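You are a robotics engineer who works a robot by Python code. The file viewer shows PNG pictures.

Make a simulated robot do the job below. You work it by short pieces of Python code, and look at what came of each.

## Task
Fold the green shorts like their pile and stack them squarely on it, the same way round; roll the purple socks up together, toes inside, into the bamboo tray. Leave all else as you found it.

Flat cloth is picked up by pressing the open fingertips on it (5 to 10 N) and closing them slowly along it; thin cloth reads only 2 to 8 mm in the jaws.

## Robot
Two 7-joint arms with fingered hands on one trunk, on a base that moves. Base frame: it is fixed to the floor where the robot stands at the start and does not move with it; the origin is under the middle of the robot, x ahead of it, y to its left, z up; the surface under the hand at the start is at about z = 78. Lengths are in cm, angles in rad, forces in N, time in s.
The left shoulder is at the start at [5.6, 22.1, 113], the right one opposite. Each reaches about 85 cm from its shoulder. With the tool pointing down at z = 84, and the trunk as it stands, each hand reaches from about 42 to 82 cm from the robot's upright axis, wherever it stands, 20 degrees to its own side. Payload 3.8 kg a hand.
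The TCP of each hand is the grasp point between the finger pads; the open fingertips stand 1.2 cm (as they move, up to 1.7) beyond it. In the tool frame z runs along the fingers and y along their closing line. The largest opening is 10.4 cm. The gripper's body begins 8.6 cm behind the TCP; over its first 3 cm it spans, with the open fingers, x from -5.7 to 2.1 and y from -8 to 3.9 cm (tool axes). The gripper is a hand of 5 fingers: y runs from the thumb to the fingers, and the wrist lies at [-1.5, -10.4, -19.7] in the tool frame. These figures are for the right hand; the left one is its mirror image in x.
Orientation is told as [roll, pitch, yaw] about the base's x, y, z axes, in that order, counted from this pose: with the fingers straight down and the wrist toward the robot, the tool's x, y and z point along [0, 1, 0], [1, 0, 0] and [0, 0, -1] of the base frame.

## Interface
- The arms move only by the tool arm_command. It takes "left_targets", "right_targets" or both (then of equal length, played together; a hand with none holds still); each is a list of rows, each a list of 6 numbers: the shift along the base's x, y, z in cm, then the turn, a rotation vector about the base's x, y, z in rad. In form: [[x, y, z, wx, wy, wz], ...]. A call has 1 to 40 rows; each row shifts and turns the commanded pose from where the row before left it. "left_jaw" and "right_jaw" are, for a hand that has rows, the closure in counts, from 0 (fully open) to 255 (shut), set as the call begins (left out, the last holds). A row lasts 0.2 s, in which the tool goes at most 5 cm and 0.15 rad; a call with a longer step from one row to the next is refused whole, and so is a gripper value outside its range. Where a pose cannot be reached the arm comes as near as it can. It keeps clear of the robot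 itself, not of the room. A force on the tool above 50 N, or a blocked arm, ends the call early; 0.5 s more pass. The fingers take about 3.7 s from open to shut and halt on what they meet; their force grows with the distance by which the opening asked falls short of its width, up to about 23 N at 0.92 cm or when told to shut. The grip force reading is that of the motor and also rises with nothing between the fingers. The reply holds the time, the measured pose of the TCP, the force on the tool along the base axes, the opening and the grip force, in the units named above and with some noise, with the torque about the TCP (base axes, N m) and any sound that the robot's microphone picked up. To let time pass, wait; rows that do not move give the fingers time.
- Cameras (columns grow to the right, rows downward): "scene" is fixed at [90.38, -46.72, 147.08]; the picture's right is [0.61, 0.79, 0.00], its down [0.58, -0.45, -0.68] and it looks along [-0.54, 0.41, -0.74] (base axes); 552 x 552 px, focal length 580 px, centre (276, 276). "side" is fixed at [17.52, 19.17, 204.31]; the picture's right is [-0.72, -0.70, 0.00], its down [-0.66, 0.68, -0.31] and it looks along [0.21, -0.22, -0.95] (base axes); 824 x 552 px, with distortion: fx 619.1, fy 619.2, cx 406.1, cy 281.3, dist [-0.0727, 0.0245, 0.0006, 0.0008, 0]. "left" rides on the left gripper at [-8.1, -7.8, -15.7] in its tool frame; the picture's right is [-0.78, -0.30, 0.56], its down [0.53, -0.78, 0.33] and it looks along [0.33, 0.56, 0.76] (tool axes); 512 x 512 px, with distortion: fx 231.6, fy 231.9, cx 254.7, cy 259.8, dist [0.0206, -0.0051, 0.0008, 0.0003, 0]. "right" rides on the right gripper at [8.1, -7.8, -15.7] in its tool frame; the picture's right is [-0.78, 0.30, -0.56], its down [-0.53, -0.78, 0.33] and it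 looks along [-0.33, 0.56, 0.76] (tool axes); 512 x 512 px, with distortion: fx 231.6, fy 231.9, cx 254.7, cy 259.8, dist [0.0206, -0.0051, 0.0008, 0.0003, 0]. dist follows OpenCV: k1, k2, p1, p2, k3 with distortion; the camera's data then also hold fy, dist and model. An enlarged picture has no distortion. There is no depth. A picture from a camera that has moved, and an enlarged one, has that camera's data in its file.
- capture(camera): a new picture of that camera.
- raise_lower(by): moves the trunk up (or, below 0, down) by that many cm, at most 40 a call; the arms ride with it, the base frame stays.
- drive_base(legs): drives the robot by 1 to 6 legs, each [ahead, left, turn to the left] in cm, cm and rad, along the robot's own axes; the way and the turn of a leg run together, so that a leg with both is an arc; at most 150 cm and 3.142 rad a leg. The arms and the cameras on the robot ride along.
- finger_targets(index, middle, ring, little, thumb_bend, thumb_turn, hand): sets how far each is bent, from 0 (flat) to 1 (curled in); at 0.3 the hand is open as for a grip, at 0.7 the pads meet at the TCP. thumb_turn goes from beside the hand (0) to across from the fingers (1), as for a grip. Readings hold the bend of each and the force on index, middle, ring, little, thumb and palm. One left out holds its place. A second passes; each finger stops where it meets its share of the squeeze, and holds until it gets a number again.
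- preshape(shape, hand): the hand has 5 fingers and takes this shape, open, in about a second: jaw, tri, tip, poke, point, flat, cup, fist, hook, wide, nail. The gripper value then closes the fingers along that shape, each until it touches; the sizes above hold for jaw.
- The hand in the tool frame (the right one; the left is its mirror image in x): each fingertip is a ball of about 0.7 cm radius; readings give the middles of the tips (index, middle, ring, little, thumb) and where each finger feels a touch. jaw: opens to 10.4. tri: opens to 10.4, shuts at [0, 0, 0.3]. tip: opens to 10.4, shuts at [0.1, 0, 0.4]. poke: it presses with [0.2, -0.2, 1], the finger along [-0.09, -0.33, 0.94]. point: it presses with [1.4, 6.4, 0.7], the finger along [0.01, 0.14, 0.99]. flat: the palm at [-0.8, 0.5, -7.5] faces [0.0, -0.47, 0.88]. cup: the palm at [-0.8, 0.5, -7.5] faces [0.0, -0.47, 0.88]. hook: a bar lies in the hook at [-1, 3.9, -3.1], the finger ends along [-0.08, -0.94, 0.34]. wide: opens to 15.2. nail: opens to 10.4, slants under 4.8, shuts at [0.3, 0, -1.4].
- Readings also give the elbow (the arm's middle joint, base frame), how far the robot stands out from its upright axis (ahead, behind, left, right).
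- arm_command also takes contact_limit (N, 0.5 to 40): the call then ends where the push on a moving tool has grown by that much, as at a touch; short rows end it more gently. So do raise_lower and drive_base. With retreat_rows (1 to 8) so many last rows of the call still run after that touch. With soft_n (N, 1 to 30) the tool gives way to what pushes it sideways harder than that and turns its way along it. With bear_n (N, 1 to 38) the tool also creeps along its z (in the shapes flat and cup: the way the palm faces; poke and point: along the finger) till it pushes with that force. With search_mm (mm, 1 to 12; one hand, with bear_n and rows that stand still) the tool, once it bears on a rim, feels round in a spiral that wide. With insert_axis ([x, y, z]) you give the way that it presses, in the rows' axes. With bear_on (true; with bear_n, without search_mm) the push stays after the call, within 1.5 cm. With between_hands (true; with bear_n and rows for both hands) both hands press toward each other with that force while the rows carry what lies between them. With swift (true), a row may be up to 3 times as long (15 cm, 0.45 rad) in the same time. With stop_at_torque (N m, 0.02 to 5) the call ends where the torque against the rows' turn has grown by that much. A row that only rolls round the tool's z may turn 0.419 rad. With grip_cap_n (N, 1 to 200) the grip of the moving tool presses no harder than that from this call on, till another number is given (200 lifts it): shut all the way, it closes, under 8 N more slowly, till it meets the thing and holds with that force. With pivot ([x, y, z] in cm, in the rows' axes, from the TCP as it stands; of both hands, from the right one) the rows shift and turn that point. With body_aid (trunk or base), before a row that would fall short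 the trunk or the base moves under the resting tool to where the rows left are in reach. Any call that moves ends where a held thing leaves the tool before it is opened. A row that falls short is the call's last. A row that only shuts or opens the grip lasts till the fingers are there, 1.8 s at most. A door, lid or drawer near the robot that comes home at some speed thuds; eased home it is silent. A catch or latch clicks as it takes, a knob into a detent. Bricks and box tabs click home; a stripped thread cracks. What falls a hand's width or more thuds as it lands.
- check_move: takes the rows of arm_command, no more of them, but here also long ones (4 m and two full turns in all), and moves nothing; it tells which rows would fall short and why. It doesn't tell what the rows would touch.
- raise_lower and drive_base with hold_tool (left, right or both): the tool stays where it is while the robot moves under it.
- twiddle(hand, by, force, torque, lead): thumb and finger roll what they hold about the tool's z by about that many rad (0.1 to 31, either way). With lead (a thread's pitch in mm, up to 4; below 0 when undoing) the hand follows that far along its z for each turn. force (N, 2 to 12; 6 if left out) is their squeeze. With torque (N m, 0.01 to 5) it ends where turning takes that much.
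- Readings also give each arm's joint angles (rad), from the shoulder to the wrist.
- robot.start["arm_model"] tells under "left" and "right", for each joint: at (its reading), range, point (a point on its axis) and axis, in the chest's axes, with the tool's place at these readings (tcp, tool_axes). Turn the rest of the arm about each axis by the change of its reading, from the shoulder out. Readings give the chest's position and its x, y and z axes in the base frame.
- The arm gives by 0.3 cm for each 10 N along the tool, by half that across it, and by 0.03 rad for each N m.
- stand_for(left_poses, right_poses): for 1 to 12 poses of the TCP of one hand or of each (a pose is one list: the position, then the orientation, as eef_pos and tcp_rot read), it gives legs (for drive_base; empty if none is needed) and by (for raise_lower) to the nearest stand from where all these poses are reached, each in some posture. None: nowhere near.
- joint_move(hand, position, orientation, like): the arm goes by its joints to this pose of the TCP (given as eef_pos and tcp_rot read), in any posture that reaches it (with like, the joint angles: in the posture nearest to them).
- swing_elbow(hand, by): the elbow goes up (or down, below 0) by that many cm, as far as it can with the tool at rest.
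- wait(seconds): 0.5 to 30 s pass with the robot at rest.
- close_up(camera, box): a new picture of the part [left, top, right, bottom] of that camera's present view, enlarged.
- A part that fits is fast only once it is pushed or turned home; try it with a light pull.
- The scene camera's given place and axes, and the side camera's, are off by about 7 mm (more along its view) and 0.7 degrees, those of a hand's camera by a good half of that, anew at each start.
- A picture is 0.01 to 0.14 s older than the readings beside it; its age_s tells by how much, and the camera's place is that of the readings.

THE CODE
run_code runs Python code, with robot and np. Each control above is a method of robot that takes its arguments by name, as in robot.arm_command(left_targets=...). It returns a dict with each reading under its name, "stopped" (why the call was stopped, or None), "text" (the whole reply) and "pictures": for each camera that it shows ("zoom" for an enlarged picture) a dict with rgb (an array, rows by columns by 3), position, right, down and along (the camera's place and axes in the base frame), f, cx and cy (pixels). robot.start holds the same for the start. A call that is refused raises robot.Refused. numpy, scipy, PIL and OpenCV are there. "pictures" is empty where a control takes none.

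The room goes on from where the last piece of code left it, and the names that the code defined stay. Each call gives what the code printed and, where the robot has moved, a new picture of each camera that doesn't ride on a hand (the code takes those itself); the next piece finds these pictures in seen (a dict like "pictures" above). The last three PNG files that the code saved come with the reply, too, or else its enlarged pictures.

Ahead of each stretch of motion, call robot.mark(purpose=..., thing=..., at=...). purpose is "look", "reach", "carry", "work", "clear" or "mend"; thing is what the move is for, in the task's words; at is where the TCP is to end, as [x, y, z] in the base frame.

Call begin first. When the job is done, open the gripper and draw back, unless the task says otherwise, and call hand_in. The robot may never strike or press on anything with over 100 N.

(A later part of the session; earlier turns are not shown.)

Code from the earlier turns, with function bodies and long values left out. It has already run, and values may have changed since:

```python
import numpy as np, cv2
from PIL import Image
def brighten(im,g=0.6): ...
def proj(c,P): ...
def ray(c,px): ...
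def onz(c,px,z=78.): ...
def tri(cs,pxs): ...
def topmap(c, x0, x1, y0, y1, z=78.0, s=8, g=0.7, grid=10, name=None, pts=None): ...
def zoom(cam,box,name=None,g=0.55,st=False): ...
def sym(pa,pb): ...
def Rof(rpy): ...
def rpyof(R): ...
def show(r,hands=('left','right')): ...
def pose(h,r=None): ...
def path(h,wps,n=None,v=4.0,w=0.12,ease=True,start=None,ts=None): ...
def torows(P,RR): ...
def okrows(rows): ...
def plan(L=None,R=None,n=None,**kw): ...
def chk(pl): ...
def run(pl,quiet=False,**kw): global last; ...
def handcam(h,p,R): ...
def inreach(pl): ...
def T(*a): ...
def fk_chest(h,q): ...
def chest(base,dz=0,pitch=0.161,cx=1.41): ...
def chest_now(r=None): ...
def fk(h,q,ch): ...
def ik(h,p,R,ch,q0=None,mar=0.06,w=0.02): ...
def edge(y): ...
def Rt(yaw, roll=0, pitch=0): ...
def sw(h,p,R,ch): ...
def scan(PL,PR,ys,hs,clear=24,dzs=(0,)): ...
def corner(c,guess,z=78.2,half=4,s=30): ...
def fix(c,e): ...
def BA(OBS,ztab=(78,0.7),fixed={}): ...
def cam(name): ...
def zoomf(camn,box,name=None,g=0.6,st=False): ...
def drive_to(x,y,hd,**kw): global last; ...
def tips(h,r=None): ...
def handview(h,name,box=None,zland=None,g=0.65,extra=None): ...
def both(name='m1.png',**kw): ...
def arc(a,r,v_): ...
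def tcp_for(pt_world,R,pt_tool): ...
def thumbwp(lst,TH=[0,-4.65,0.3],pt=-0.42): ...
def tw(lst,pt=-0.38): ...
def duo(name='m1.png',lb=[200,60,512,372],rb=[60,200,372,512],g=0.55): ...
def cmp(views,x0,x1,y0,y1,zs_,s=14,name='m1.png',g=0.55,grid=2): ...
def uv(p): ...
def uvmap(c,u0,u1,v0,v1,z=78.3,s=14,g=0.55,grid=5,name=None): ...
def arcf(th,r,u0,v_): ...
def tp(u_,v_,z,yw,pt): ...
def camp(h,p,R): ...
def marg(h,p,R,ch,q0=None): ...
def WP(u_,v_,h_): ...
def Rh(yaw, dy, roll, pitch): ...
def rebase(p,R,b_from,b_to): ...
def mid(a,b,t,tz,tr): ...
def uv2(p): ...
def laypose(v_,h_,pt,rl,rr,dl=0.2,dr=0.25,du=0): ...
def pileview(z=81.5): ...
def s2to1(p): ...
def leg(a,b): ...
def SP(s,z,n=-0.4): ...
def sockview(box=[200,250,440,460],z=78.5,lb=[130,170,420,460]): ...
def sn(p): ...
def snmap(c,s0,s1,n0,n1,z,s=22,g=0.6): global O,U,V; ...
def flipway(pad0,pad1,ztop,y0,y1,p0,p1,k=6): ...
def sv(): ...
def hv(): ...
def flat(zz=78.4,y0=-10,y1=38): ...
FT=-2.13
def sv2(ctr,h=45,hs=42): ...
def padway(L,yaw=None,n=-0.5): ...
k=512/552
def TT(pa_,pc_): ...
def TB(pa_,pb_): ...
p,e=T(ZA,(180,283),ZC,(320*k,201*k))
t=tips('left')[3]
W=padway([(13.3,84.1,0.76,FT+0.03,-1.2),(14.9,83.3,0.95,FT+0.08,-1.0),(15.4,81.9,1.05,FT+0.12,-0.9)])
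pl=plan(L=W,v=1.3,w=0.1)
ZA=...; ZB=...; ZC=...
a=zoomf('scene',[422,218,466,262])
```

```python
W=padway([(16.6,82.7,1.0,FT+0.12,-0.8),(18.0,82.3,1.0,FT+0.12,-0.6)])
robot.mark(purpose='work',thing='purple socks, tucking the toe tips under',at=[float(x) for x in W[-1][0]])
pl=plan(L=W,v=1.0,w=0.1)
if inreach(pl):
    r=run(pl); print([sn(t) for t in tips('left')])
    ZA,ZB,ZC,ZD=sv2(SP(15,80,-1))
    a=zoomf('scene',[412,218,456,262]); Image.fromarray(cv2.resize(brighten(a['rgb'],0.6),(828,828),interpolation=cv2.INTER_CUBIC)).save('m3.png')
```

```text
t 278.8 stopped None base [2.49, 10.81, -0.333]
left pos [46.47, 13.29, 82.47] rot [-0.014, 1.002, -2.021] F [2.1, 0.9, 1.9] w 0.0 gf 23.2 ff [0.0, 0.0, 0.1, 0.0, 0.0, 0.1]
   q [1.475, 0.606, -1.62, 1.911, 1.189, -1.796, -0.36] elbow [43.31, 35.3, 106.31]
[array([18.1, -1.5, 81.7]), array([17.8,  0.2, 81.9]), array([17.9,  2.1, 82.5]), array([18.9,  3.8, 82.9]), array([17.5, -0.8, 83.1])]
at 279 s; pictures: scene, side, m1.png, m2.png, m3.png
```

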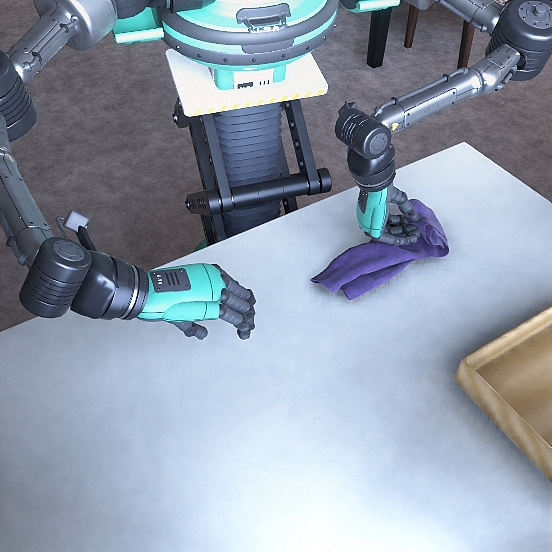

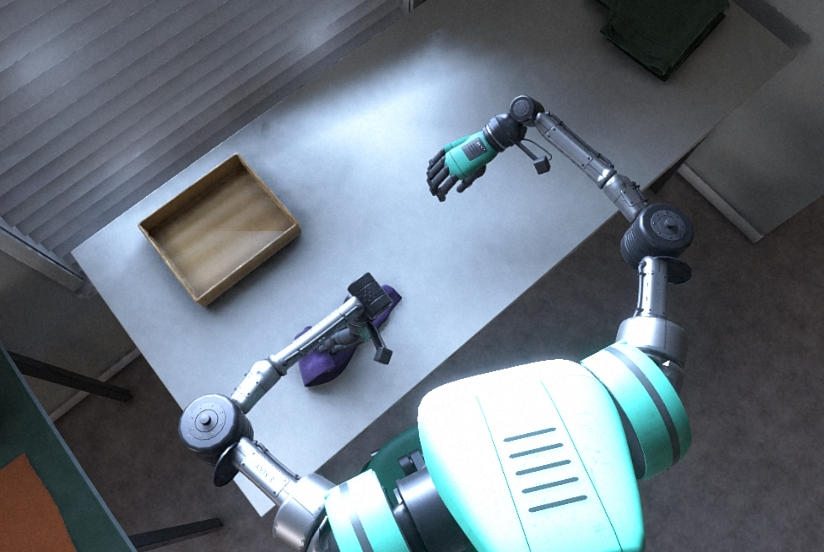

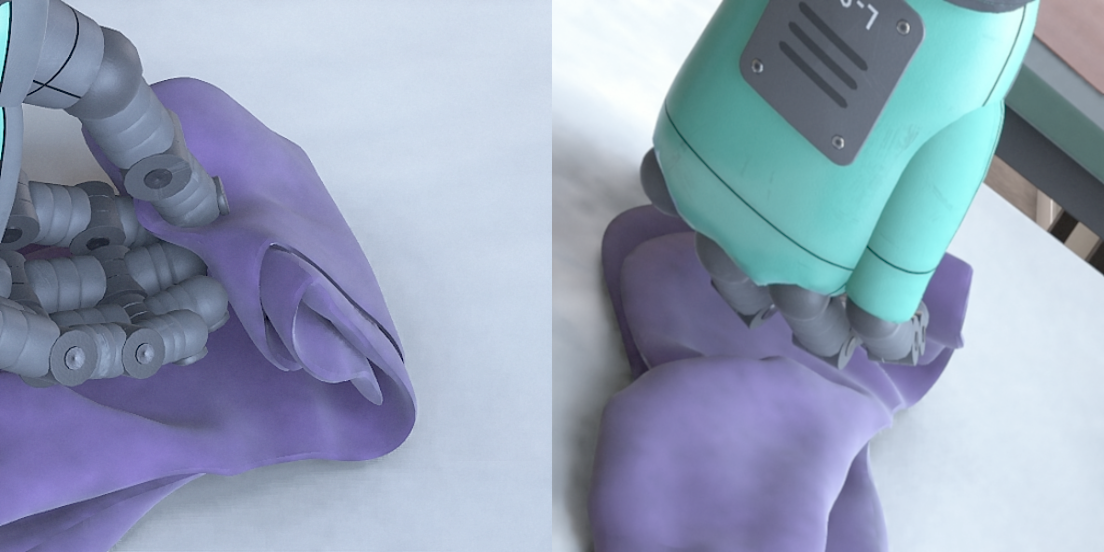

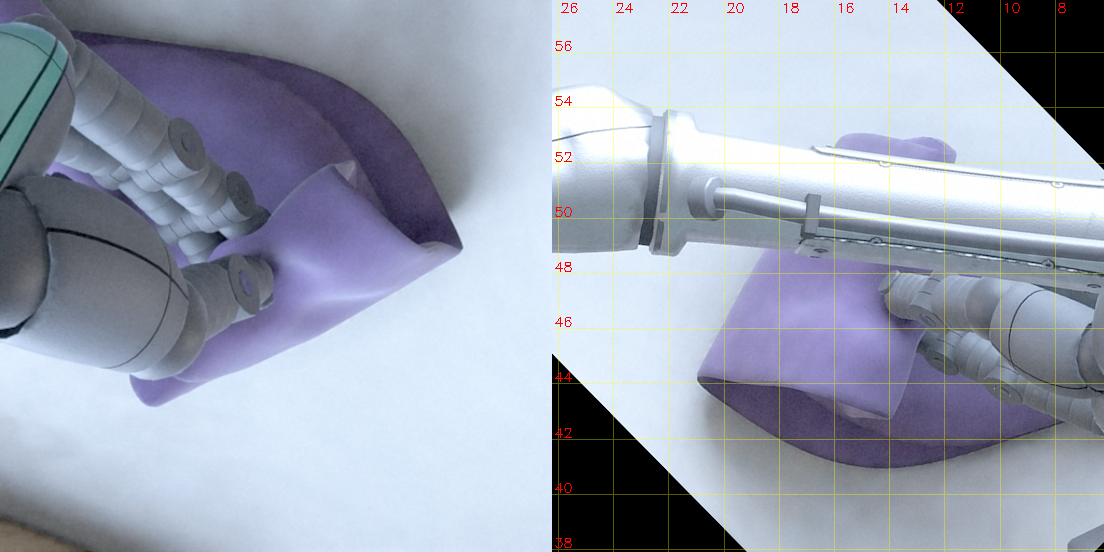

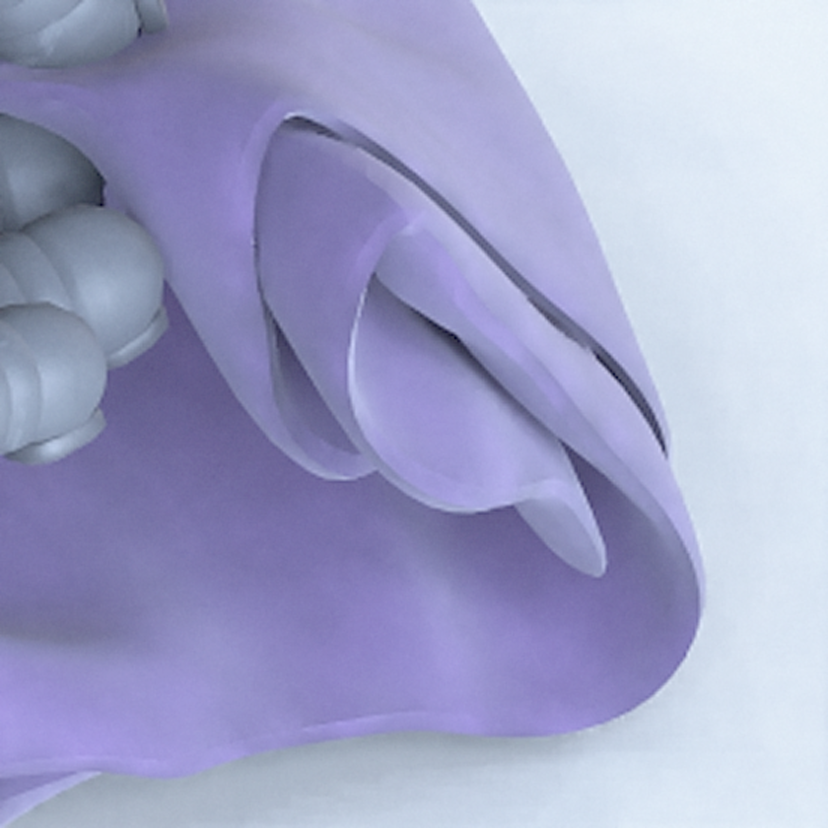

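```python
W=padway([(17.8,81.5,0.97,FT+0.12,-0.6),(16.7,81.4,0.95,FT+0.14,-0.7)])
robot.mark(purpose='work',thing='purple socks, rolling from the toes',at=[float(x) for x in W[-1][0]])
pl=plan(L=W,v=0.8,w=0.1)
if inreach(pl):
    r=run(pl); print([sn(t) for t in tips('left')])
    a=zoomf('scene',[412,218,466,272]); Image.fromarray(cv2.resize(brighten(a['rgb'],0.6),(700,700),interpolation=cv2.INTER_CUBIC)).save('m3.png')
```

```text
t 280.2 stopped None base [2.49, 10.82, -0.333]
left pos [47.22, 14.33, 81.6] rot [0.005, 0.953, -1.986] F [2.1, 0.9, 1.4] w 0.0 gf 23.1 ff [0.0, 0.1, 0.1, 0.0, 0.0, 0.0]
   q [1.456, 0.668, -1.606, 1.925, 1.178, -1.74, -0.384] elbow [42.81, 37.18, 106.21]
[array([16.9, -1.4, 80.8]), array([16.6,  0.2, 81. ]), array([16.5,  2.1, 81.6]), array([17.5,  3.9, 82.1]), array([16.2, -0.8, 82.2])]
at 280 s; pictures: scene, side, m3.png
```

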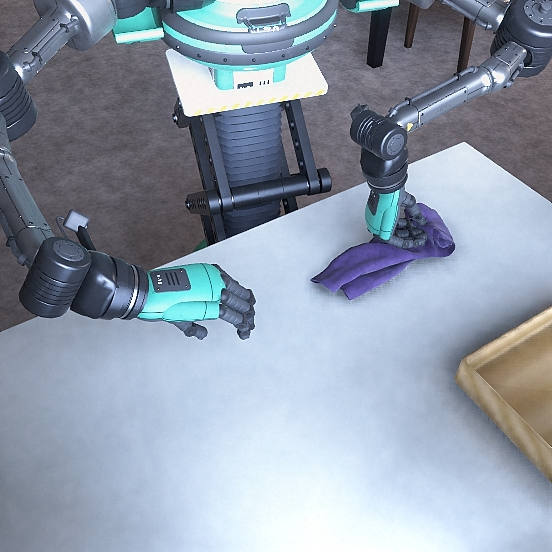

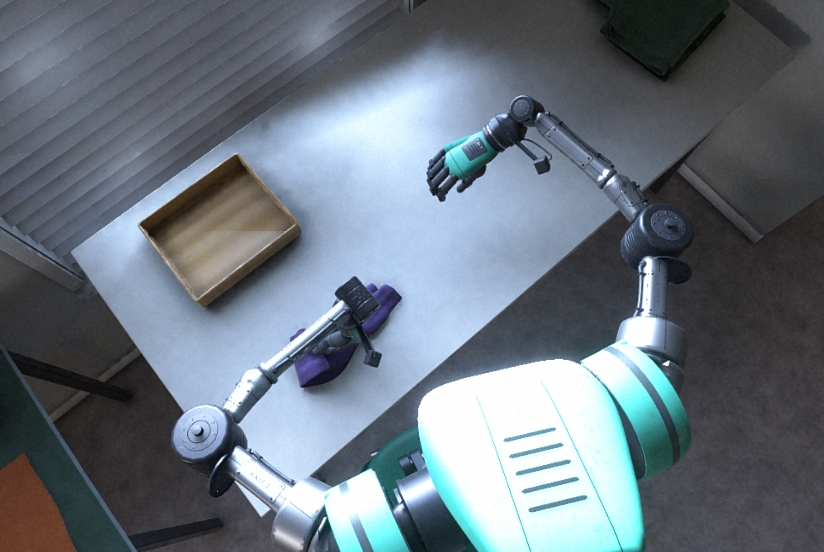

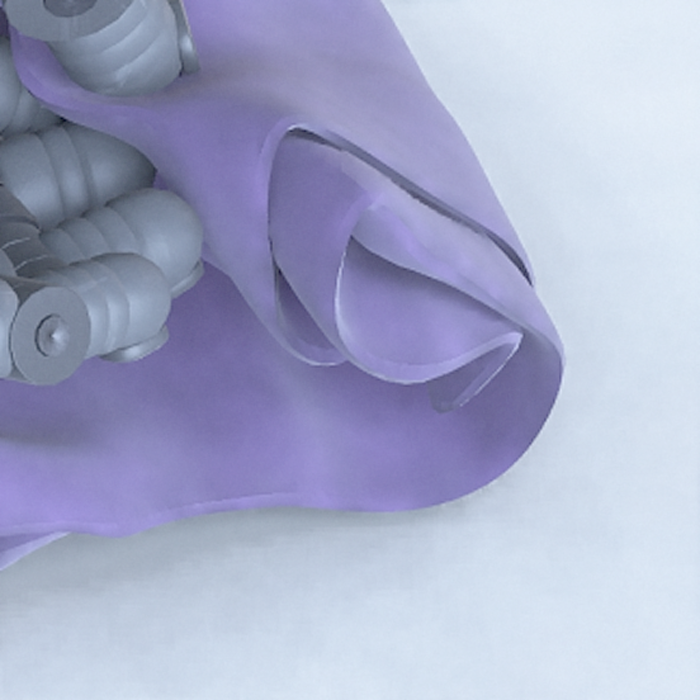

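```python
p,R_=pose('left'); F2=np.array([np.cos(FT+0.14),np.sin(FT+0.14),0])
robot.mark(purpose='clear',thing='purple socks',at=[float(x) for x in p+4*F2+[0,0,4.5]])
pl=plan(L=[(p+1.3*F2+[0,0,0.35],R_)],n=3,ease=False); r=run(pl,quiet=True)
a=zoomf('scene',[412,218,466,272]); Image.fromarray(cv2.resize(brighten(a['rgb'],0.6),(600,600),interpolation=cv2.INTER_CUBIC)).save('m3.png')
p=p+1.3*F2+[0,0,0.35]
pl=plan(L=[(p+0.7*F2+[0,0,0.7],R_)],n=4,ease=False)
pl2=plan(L=[(p+2.2*F2+[0,0,1.5],R_),(p+2.6*F2+[0,0,4.2],Rt(FT+0.14,0,0.7))],v=1.8,start=(p+0.7*F2+[0,0,0.7],R_))
pl['left_targets']+=pl2['left_targets']
if inreach(pl):
    r=run(pl,left_jaw=195); print([sn(t) for t in tips('left')])
    ZA,ZB,ZC,ZD=sv2(SP(15.5,79.5,-1))
```

```text
t 283.9 stopped None base [2.49, 10.82, -0.333]
left pos [45.68, 10.75, 86.1] rot [0.007, 0.698, -1.986] F [1.5, 0.2, 1.1] w 2.54 gf 0.0 ff [0.1, 0.0, 0.0, 0.0, 0.0, 0.0]
   q [1.456, 0.726, -1.424, 1.997, 1.342, -1.667, -0.408] elbow [42.48, 38.69, 106.9]
[array([22.1, -0.4, 84.6]), array([21.9,  1.3, 84.5]), array([21.9,  3. , 84.9]), array([22.6,  4.6, 85.7]), array([19.1, -0.2, 87.2])]
at 284 s; pictures: scene, side, m3.png, m1.png, m2.png
```

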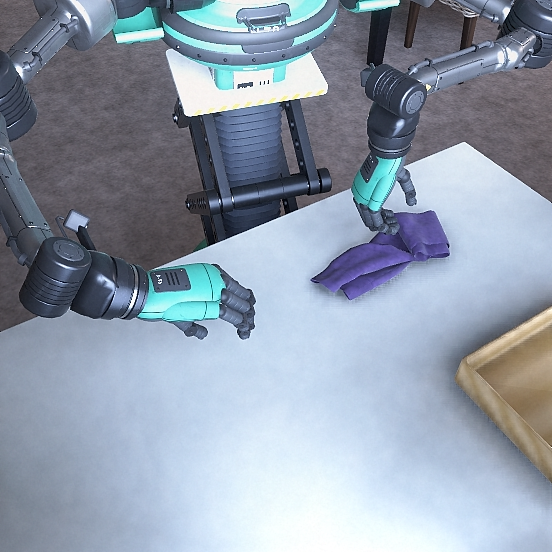

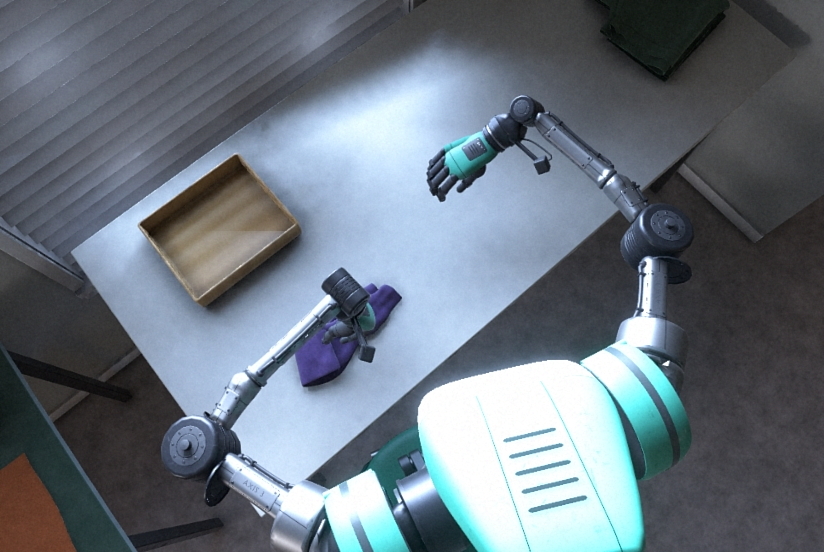

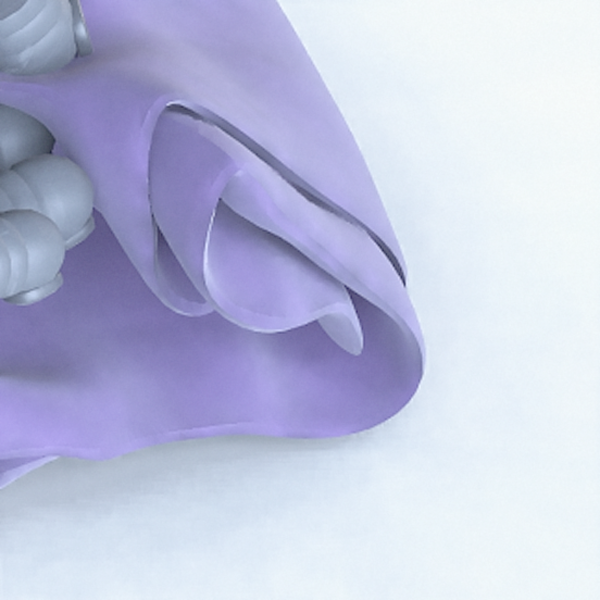

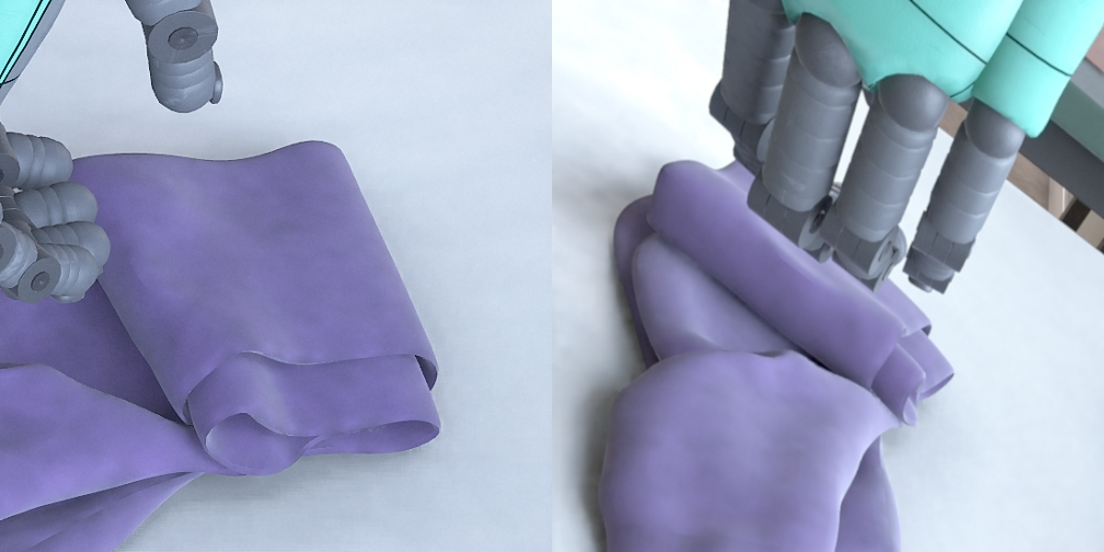

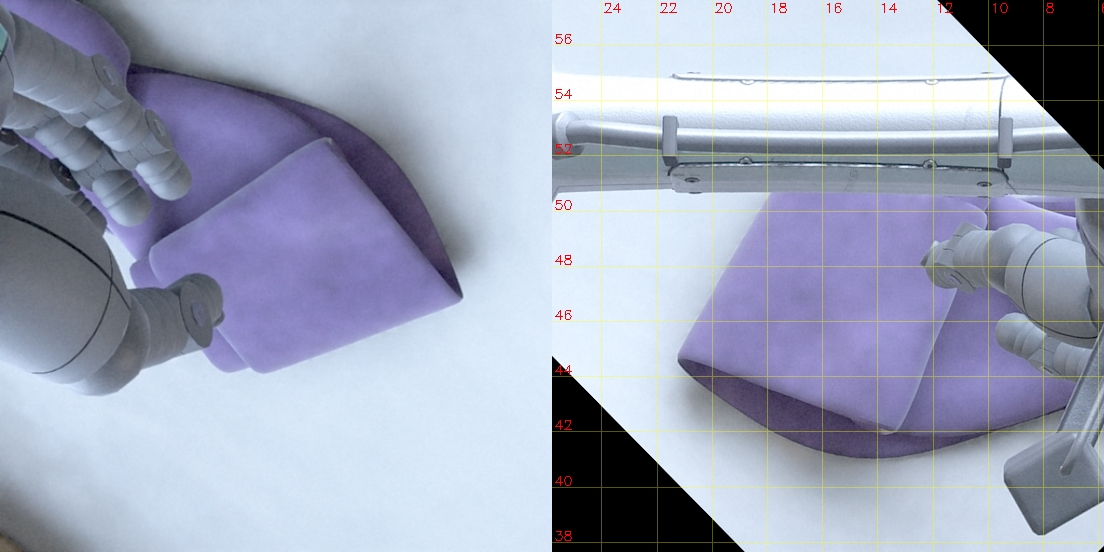

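```python
n2=-1.4; Y3=FT+0.06; Ra=Rt(Y3,0,-0.4)
wp=[(SP(15.0,85.2,-0.9),Rt(Y3+0.03,0,0.1)),(SP(11.9,83.2,n2),Rt(Y3,0,-0.37)),(SP(12.0,80.9,n2),Ra)]
pl=plan(L=wp,v=2.5,w=0.13)
if inreach(pl):
    robot.mark(purpose='reach',thing='purple socks, rear of the roll',at=[float(x) for x in SP(13.5,79.5,n2)])
    r=run(pl,left_jaw=182); print([sn(t) for t in tips('left')])
    ZA,ZB,ZC,ZD=sv2(SP(15.5,79.5,-1))
    d=zoomf('side',[270,270,430,400]); zc=zoomf('scene',[290,170,470,330])
    Image.fromarray(np.vstack([topmap(d,38,56,-8,24,z=78.8,s=26,grid=2,g=0.5),topmap(zc,38,56,-8,24,z=78.8,s=26,grid=2)])).save('m3.png')
    Image.fromarray(np.hstack([cv2.resize(brighten(ZC['rgb'],0.55),(552,552)),snmap(ZC,7,22,-8,7,78.8,s=36.8,g=0.5)[:552]])).save('m2.png')
```

```text
t 287.5 stopped None base [2.49, 10.82, -0.333]
left pos [49.16, 18.88, 80.93] rot [-0.003, -0.4, -2.074] F [-0.3, -1.4, -0.5] w 2.98 gf 0.0 ff [0.0, 0.0, 0.1, 0.0, 0.0, 0.0]
   q [1.0, 1.215, -1.183, 1.609, 2.417, -1.246, -1.726] elbow [33.49, 51.59, 105.3]
[array([14.4, -1.9, 81.4]), array([14.1, -0.1, 81.4]), array([14. ,  1.7, 81.8]), array([13.7,  3. , 83. ]), array([10. , -1.4, 79.8])]
at 288 s; pictures: scene, side, m1.png, m3.png, m2.png
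```

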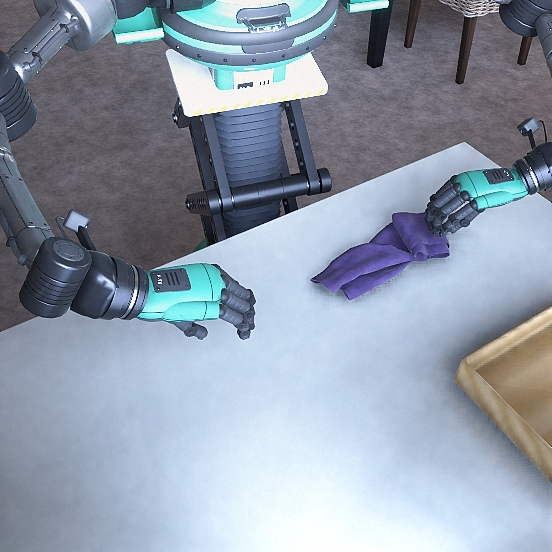

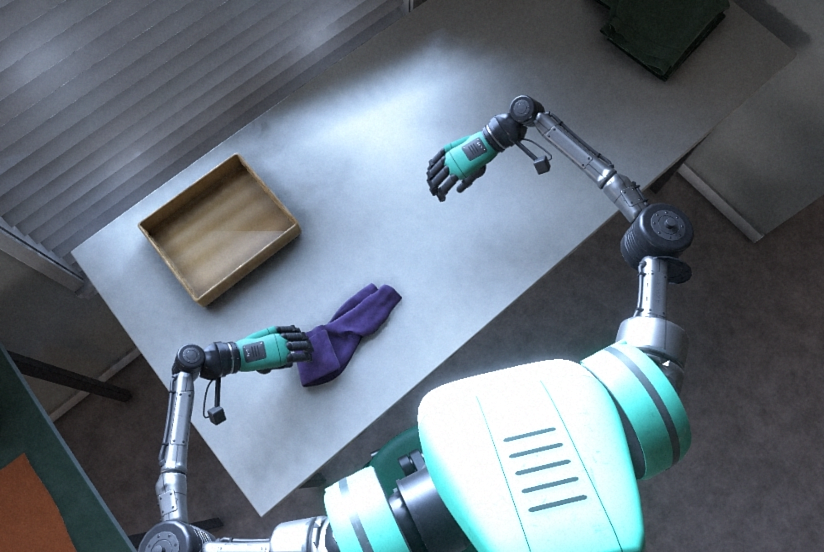

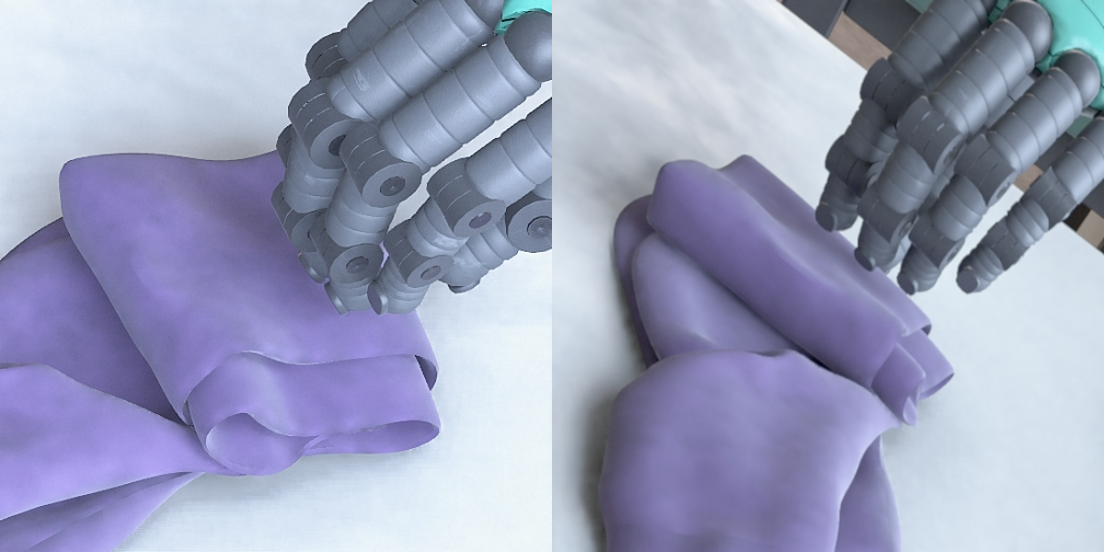

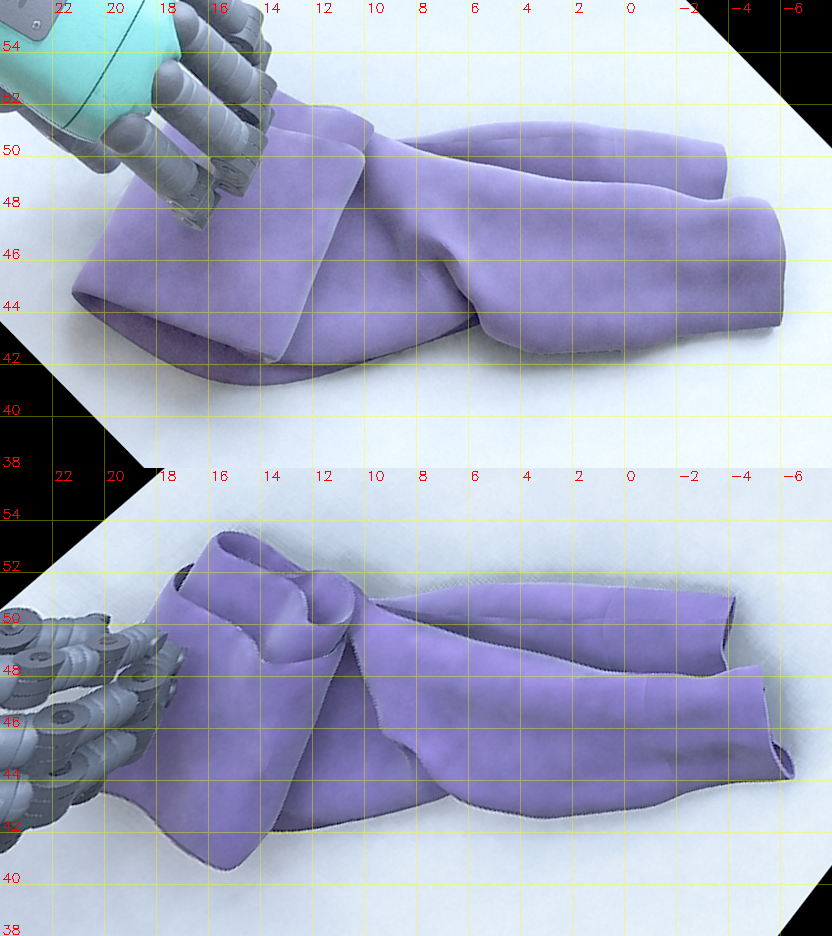

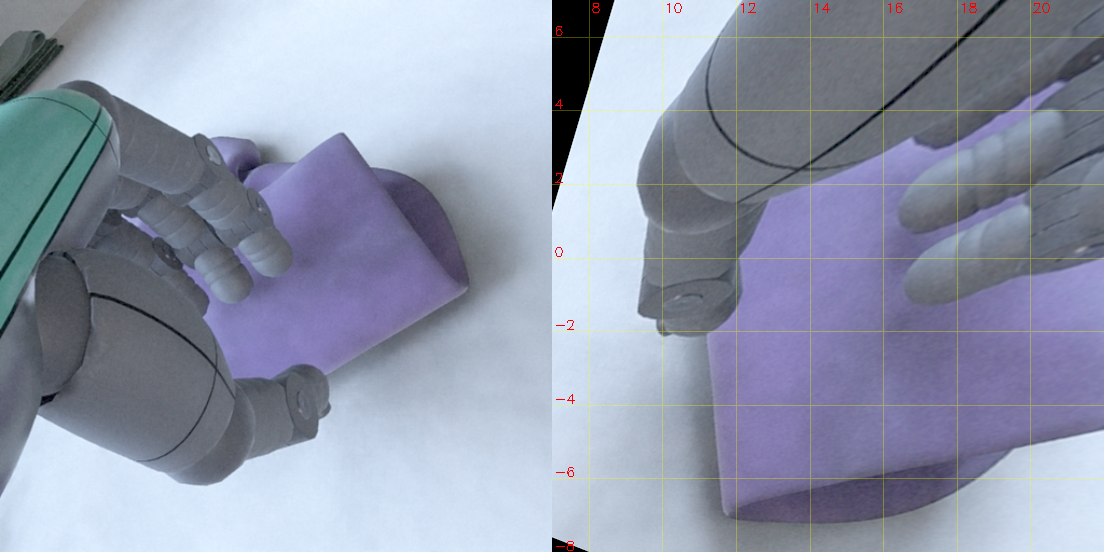

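```python
robot.mark(purpose='reach',thing='purple socks, rear of the roll',at=[float(x) for x in SP(13.6,79.5,n2)])
pl=plan(L=[(SP(12.15,79.9,n2),Ra)],n=3,ease=False); r=run(pl,quiet=True); print([sn(t) for t in tips('left')],r['left_contact_force'],r['left_finger forces'])
Rb2=Rt(Y3,0,-0.55)
pb=tcp_for(SP(13.1,78.72,n2),Rb2,[0,-0.8,0.3]); print(sn(pb))
pl=plan(L=[(pb,Rb2)],n=5,ease=False); pl['left_targets']+= [[0.]*6]*3
if inreach(pl):
    r=run(pl,left_jaw=255); print([sn(t) for t in tips('left')])
    def padw(L):
        out=[]
        for pad,yw,pt in L:
            R_=Rt(yw,0,pt); out.append((tcp_for(pad,R_,[0,0,0.35]),R_))
        return out
    p,R_=pose('left'); print(p+R_@np.array([0,0,0.35]))
    W=padw([([48.0,16.8,82.0],Y3+0.03,-0.3),([47.3,14.5,84.3],Y3+0.13,0.0),([46.8,11.6,85.1],Y3+0.26,0.32)])
    pl=plan(L=W,v=2.0,w=0.11)
    if inreach(pl):
        robot.mark(purpose='work',thing='purple socks, rolling from the toes',at=[46.6,5.8,83.0])
        r=run(pl)
        ZA,ZB,ZC,ZD=sv2([47,12,81])
```

```text
[array([14.4, -2. , 80.4]), array([14.2, -0.2, 80.4]), array([14. ,  1.5, 80.8]), array([13.7,  2.9, 82. ]), array([10.2, -1.5, 78.8])] [-0.4, -1.3, 0.2] [0.1, 0.0, 0.0, 0.1, 0.1, 0.0]
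[13.6 -1.4 79.4]
t 290.8 stopped None base [2.49, 10.81, -0.333]
left pos [48.34, 17.46, 79.59] rot [0.01, -0.555, -2.075] F [-0.7, -1.0, 3.1] w 0.0 gf 23.0 ff [0.1, 0.1, 0.0, 0.0, 0.0, 0.1]
   q [0.908, 1.157, -1.155, 1.524, 2.546, -1.271, -1.862] elbow [33.51, 50.81, 103.38]
[array([14.5, -1.7, 79.4]), array([14.4, -0.1, 79.4]), array([13.5,  1.5, 79.6]), array([13. ,  2.9, 80.8]), array([13.1, -1.4, 78.7])]
[48.25396874 17.29683765 79.29254972]
t 294.3 stopped None base [2.49, 10.81, -0.333]
left pos [46.72, 11.59, 85.2] rot [-0.003, 0.321, -1.81] F [0.6, -0.2, 0.1] w 0.0 gf 23.2 ff [0.0, 0.0, 0.1, 0.0, 0.2, 0.1]
   q [1.374, 1.002, -1.337, 2.042, 1.52, -1.304, -0.48] elbow [39.0, 46.19, 107.08]
at 294 s; pictures: scene, side, m1.png, m2.png
```

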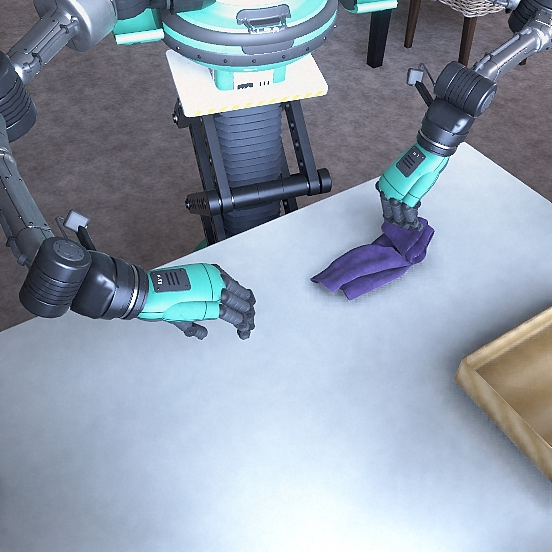

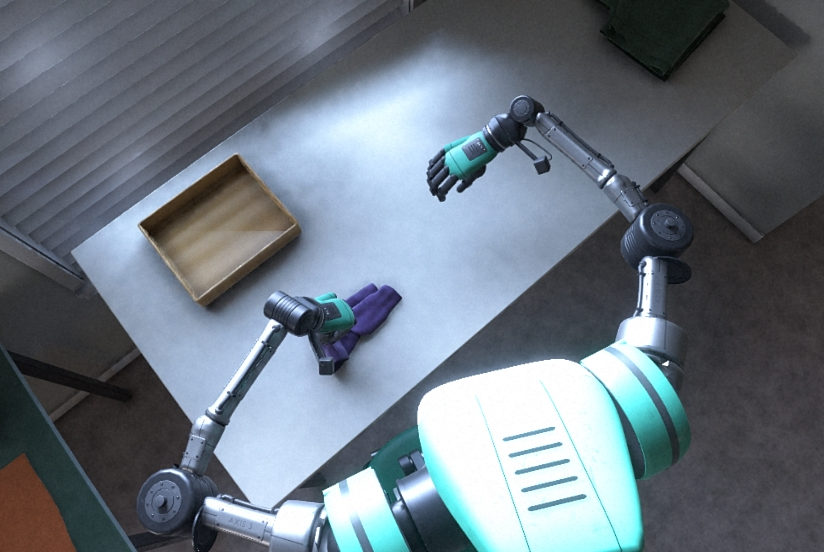

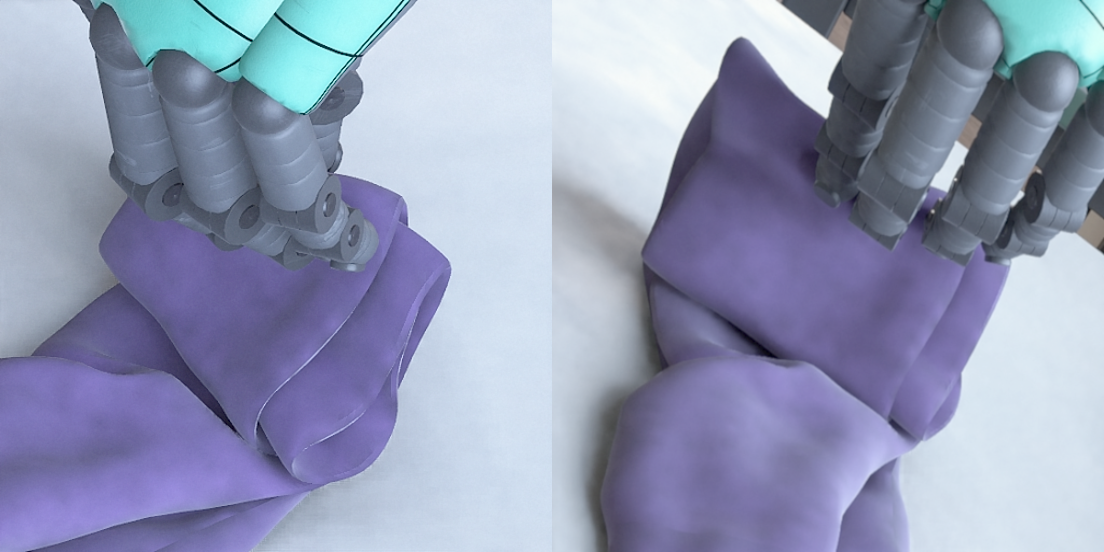

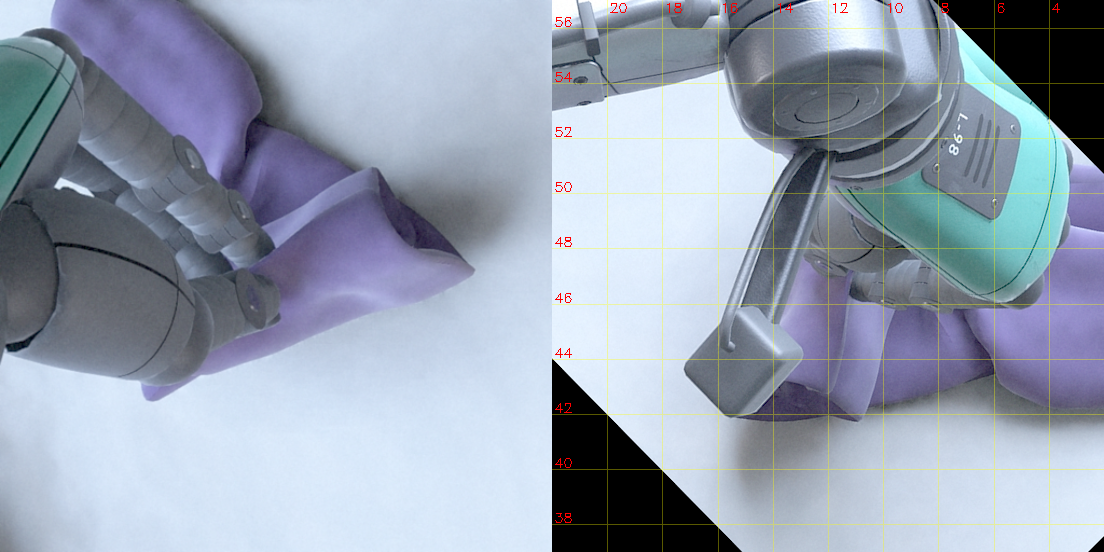

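```python
W=padw([([46.6,8.7,84.9],-1.7,0.6),([46.6,6.4,84.0],-1.62,0.84),([46.6,5.2,82.9],-1.58,1.03)])
pl=plan(L=W,v=1.8,w=0.11)
if inreach(pl):
    r=run(pl)
    ZA,ZB,ZC,ZD=sv2([47,7.5,80.5])
```

```text
t 296.8 stopped None base [2.49, 10.82, -0.333]
left pos [46.57, 4.87, 83.09] rot [0.009, 1.03, -1.573] F [2.0, -0.2, 1.4] w 0.0 gf 23.2 ff [0.1, 0.1, 0.0, 0.0, 0.1, 0.1]
   q [1.543, 0.278, -1.639, 1.456, 1.379, -1.813, -0.051] elbow [43.61, 25.61, 107.28]
at 297 s; pictures: scene, side, m1.png, m2.png
```

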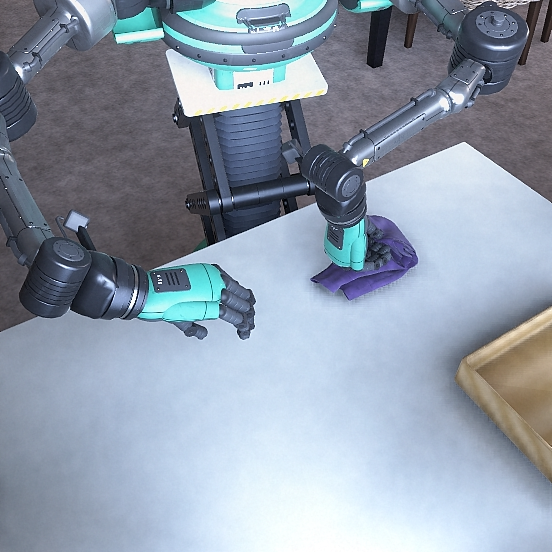

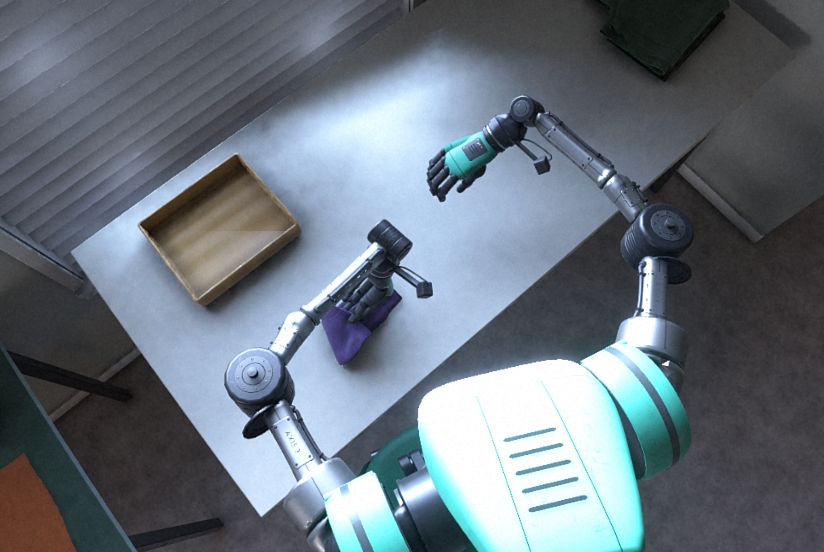

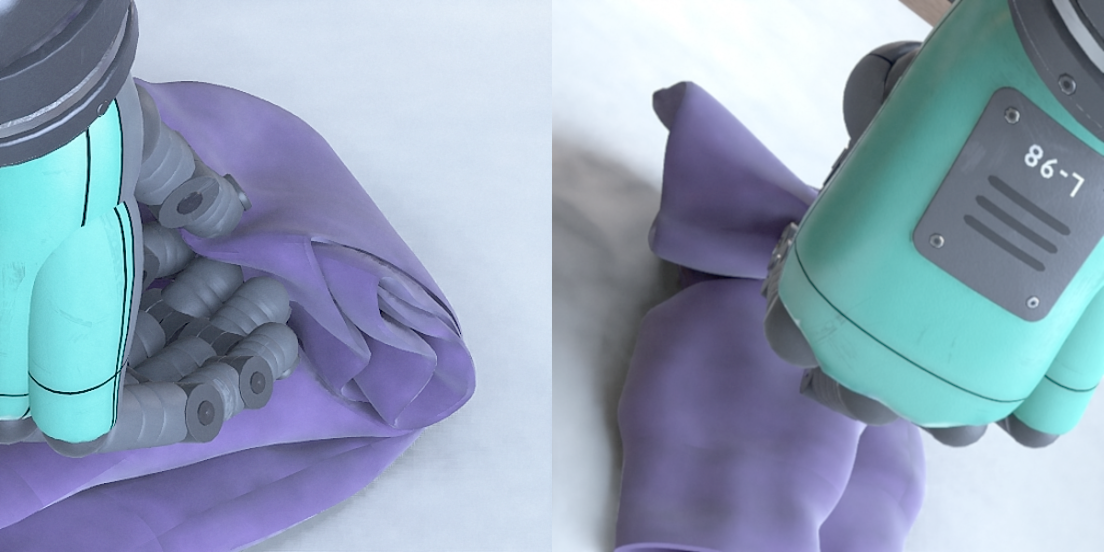

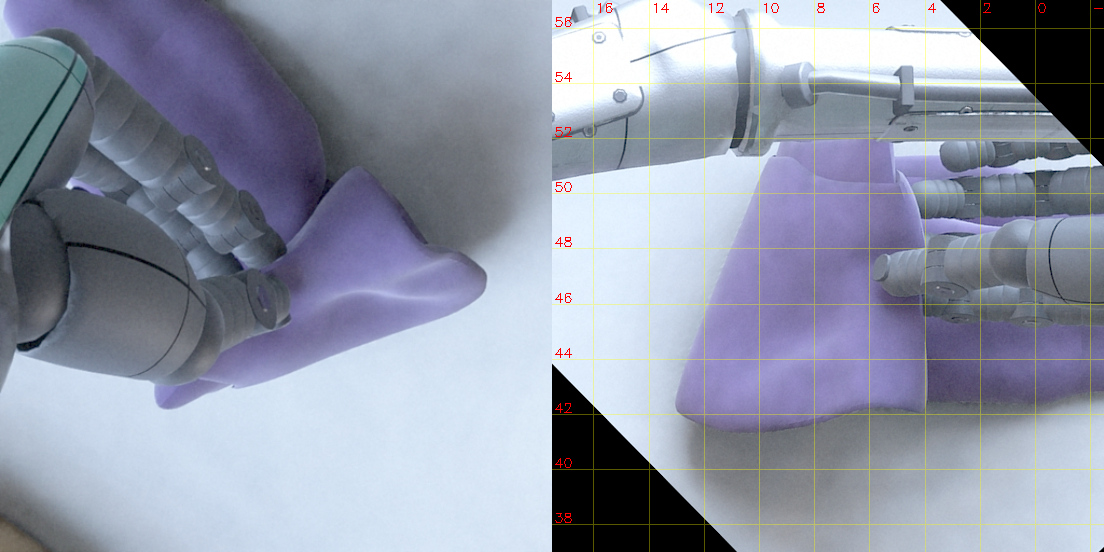

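```python
a=zoomf('scene',[380,235,425,280]); Image.fromarray(cv2.resize(brighten(a['rgb'],0.6),(828,828),interpolation=cv2.INTER_CUBIC)).save('m1.png')
Rf=cam('right'); u=proj(Rf,np.array([42.5,9,81])); b=zoomf('right',[u[0]-24,u[1]-24,u[0]+24,u[1]+24]); Image.fromarray(brighten(b['rgb'],0.5)).save('m2.png')
print(T(ZB,((655-552)*k,240*k),ZC,(355*k,168*k)), T(ZB,((688-552)*k,82*k),ZC,(487*k,275*k)))
```

```text
(array([42.4,  5.9, 79.6]), [[5.0, 1.0], [3.0, -3.0]]) (array([41.3, 10.4, 82.1]), [[-12.0, -5.0], [-9.0, 6.0]])
at 297 s; pictures: m1.png, m2.png
```

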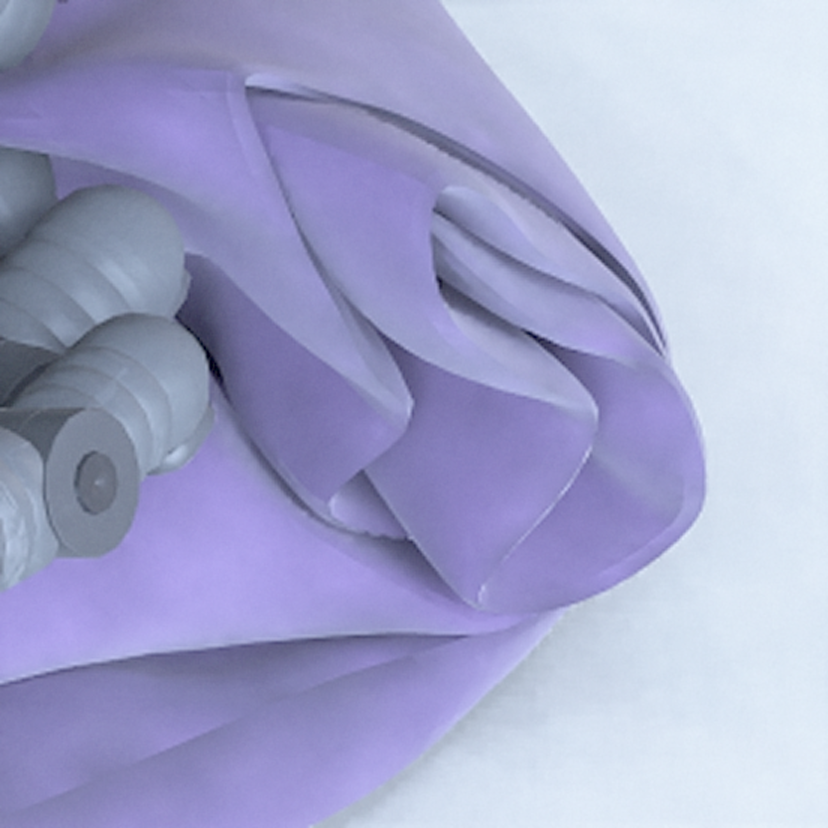

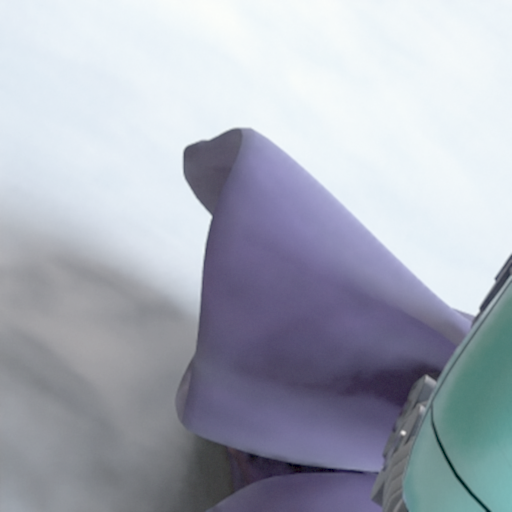

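```python
p,R_=pose('left'); F2=np.array([0,-1.,0])
robot.mark(purpose='clear',thing='purple socks',at=[float(x) for x in p+2.6*F2+[0,0,4.2]])
pl=plan(L=[(p+0.5*F2+[0,0,0.4],R_)],n=4,ease=False)
pl2=plan(L=[(p+2.2*F2+[0,0,1.0],R_),(p+2.6*F2+[0,0,4.2],Rt(-1.6,0,0.72))],v=1.8,start=(p+0.5*F2+[0,0,0.4],R_))
pl['left_targets']+=pl2['left_targets']
if inreach(pl):
    r=run(pl,left_jaw=195); print(np.round(tips('left'),1))
    ZA,ZB,ZC,ZD=sv2([47,7,80])
```

```text
t 299.3 stopped None base [2.49, 10.82, -0.333]
left pos [46.52, 2.35, 87.3] rot [-0.003, 0.721, -1.597] F [1.4, -0.7, 1.2] w 2.69 gf 0.1 ff [0.0, 0.0, 0.0, 0.0, 0.0, 0.0]
   q [1.618, 0.428, -1.541, 1.648, 1.464, -1.637, -0.042] elbow [44.4, 29.9, 109.7]
[[45.9  1.1 85.7]
 [47.6  1.  85.7]
 [49.3  0.8 86. ]
 [50.7 -0.1 86.8]
 [46.6  4.1 88.4]]
at 299 s; pictures: scene, side, m1.png, m2.png
```

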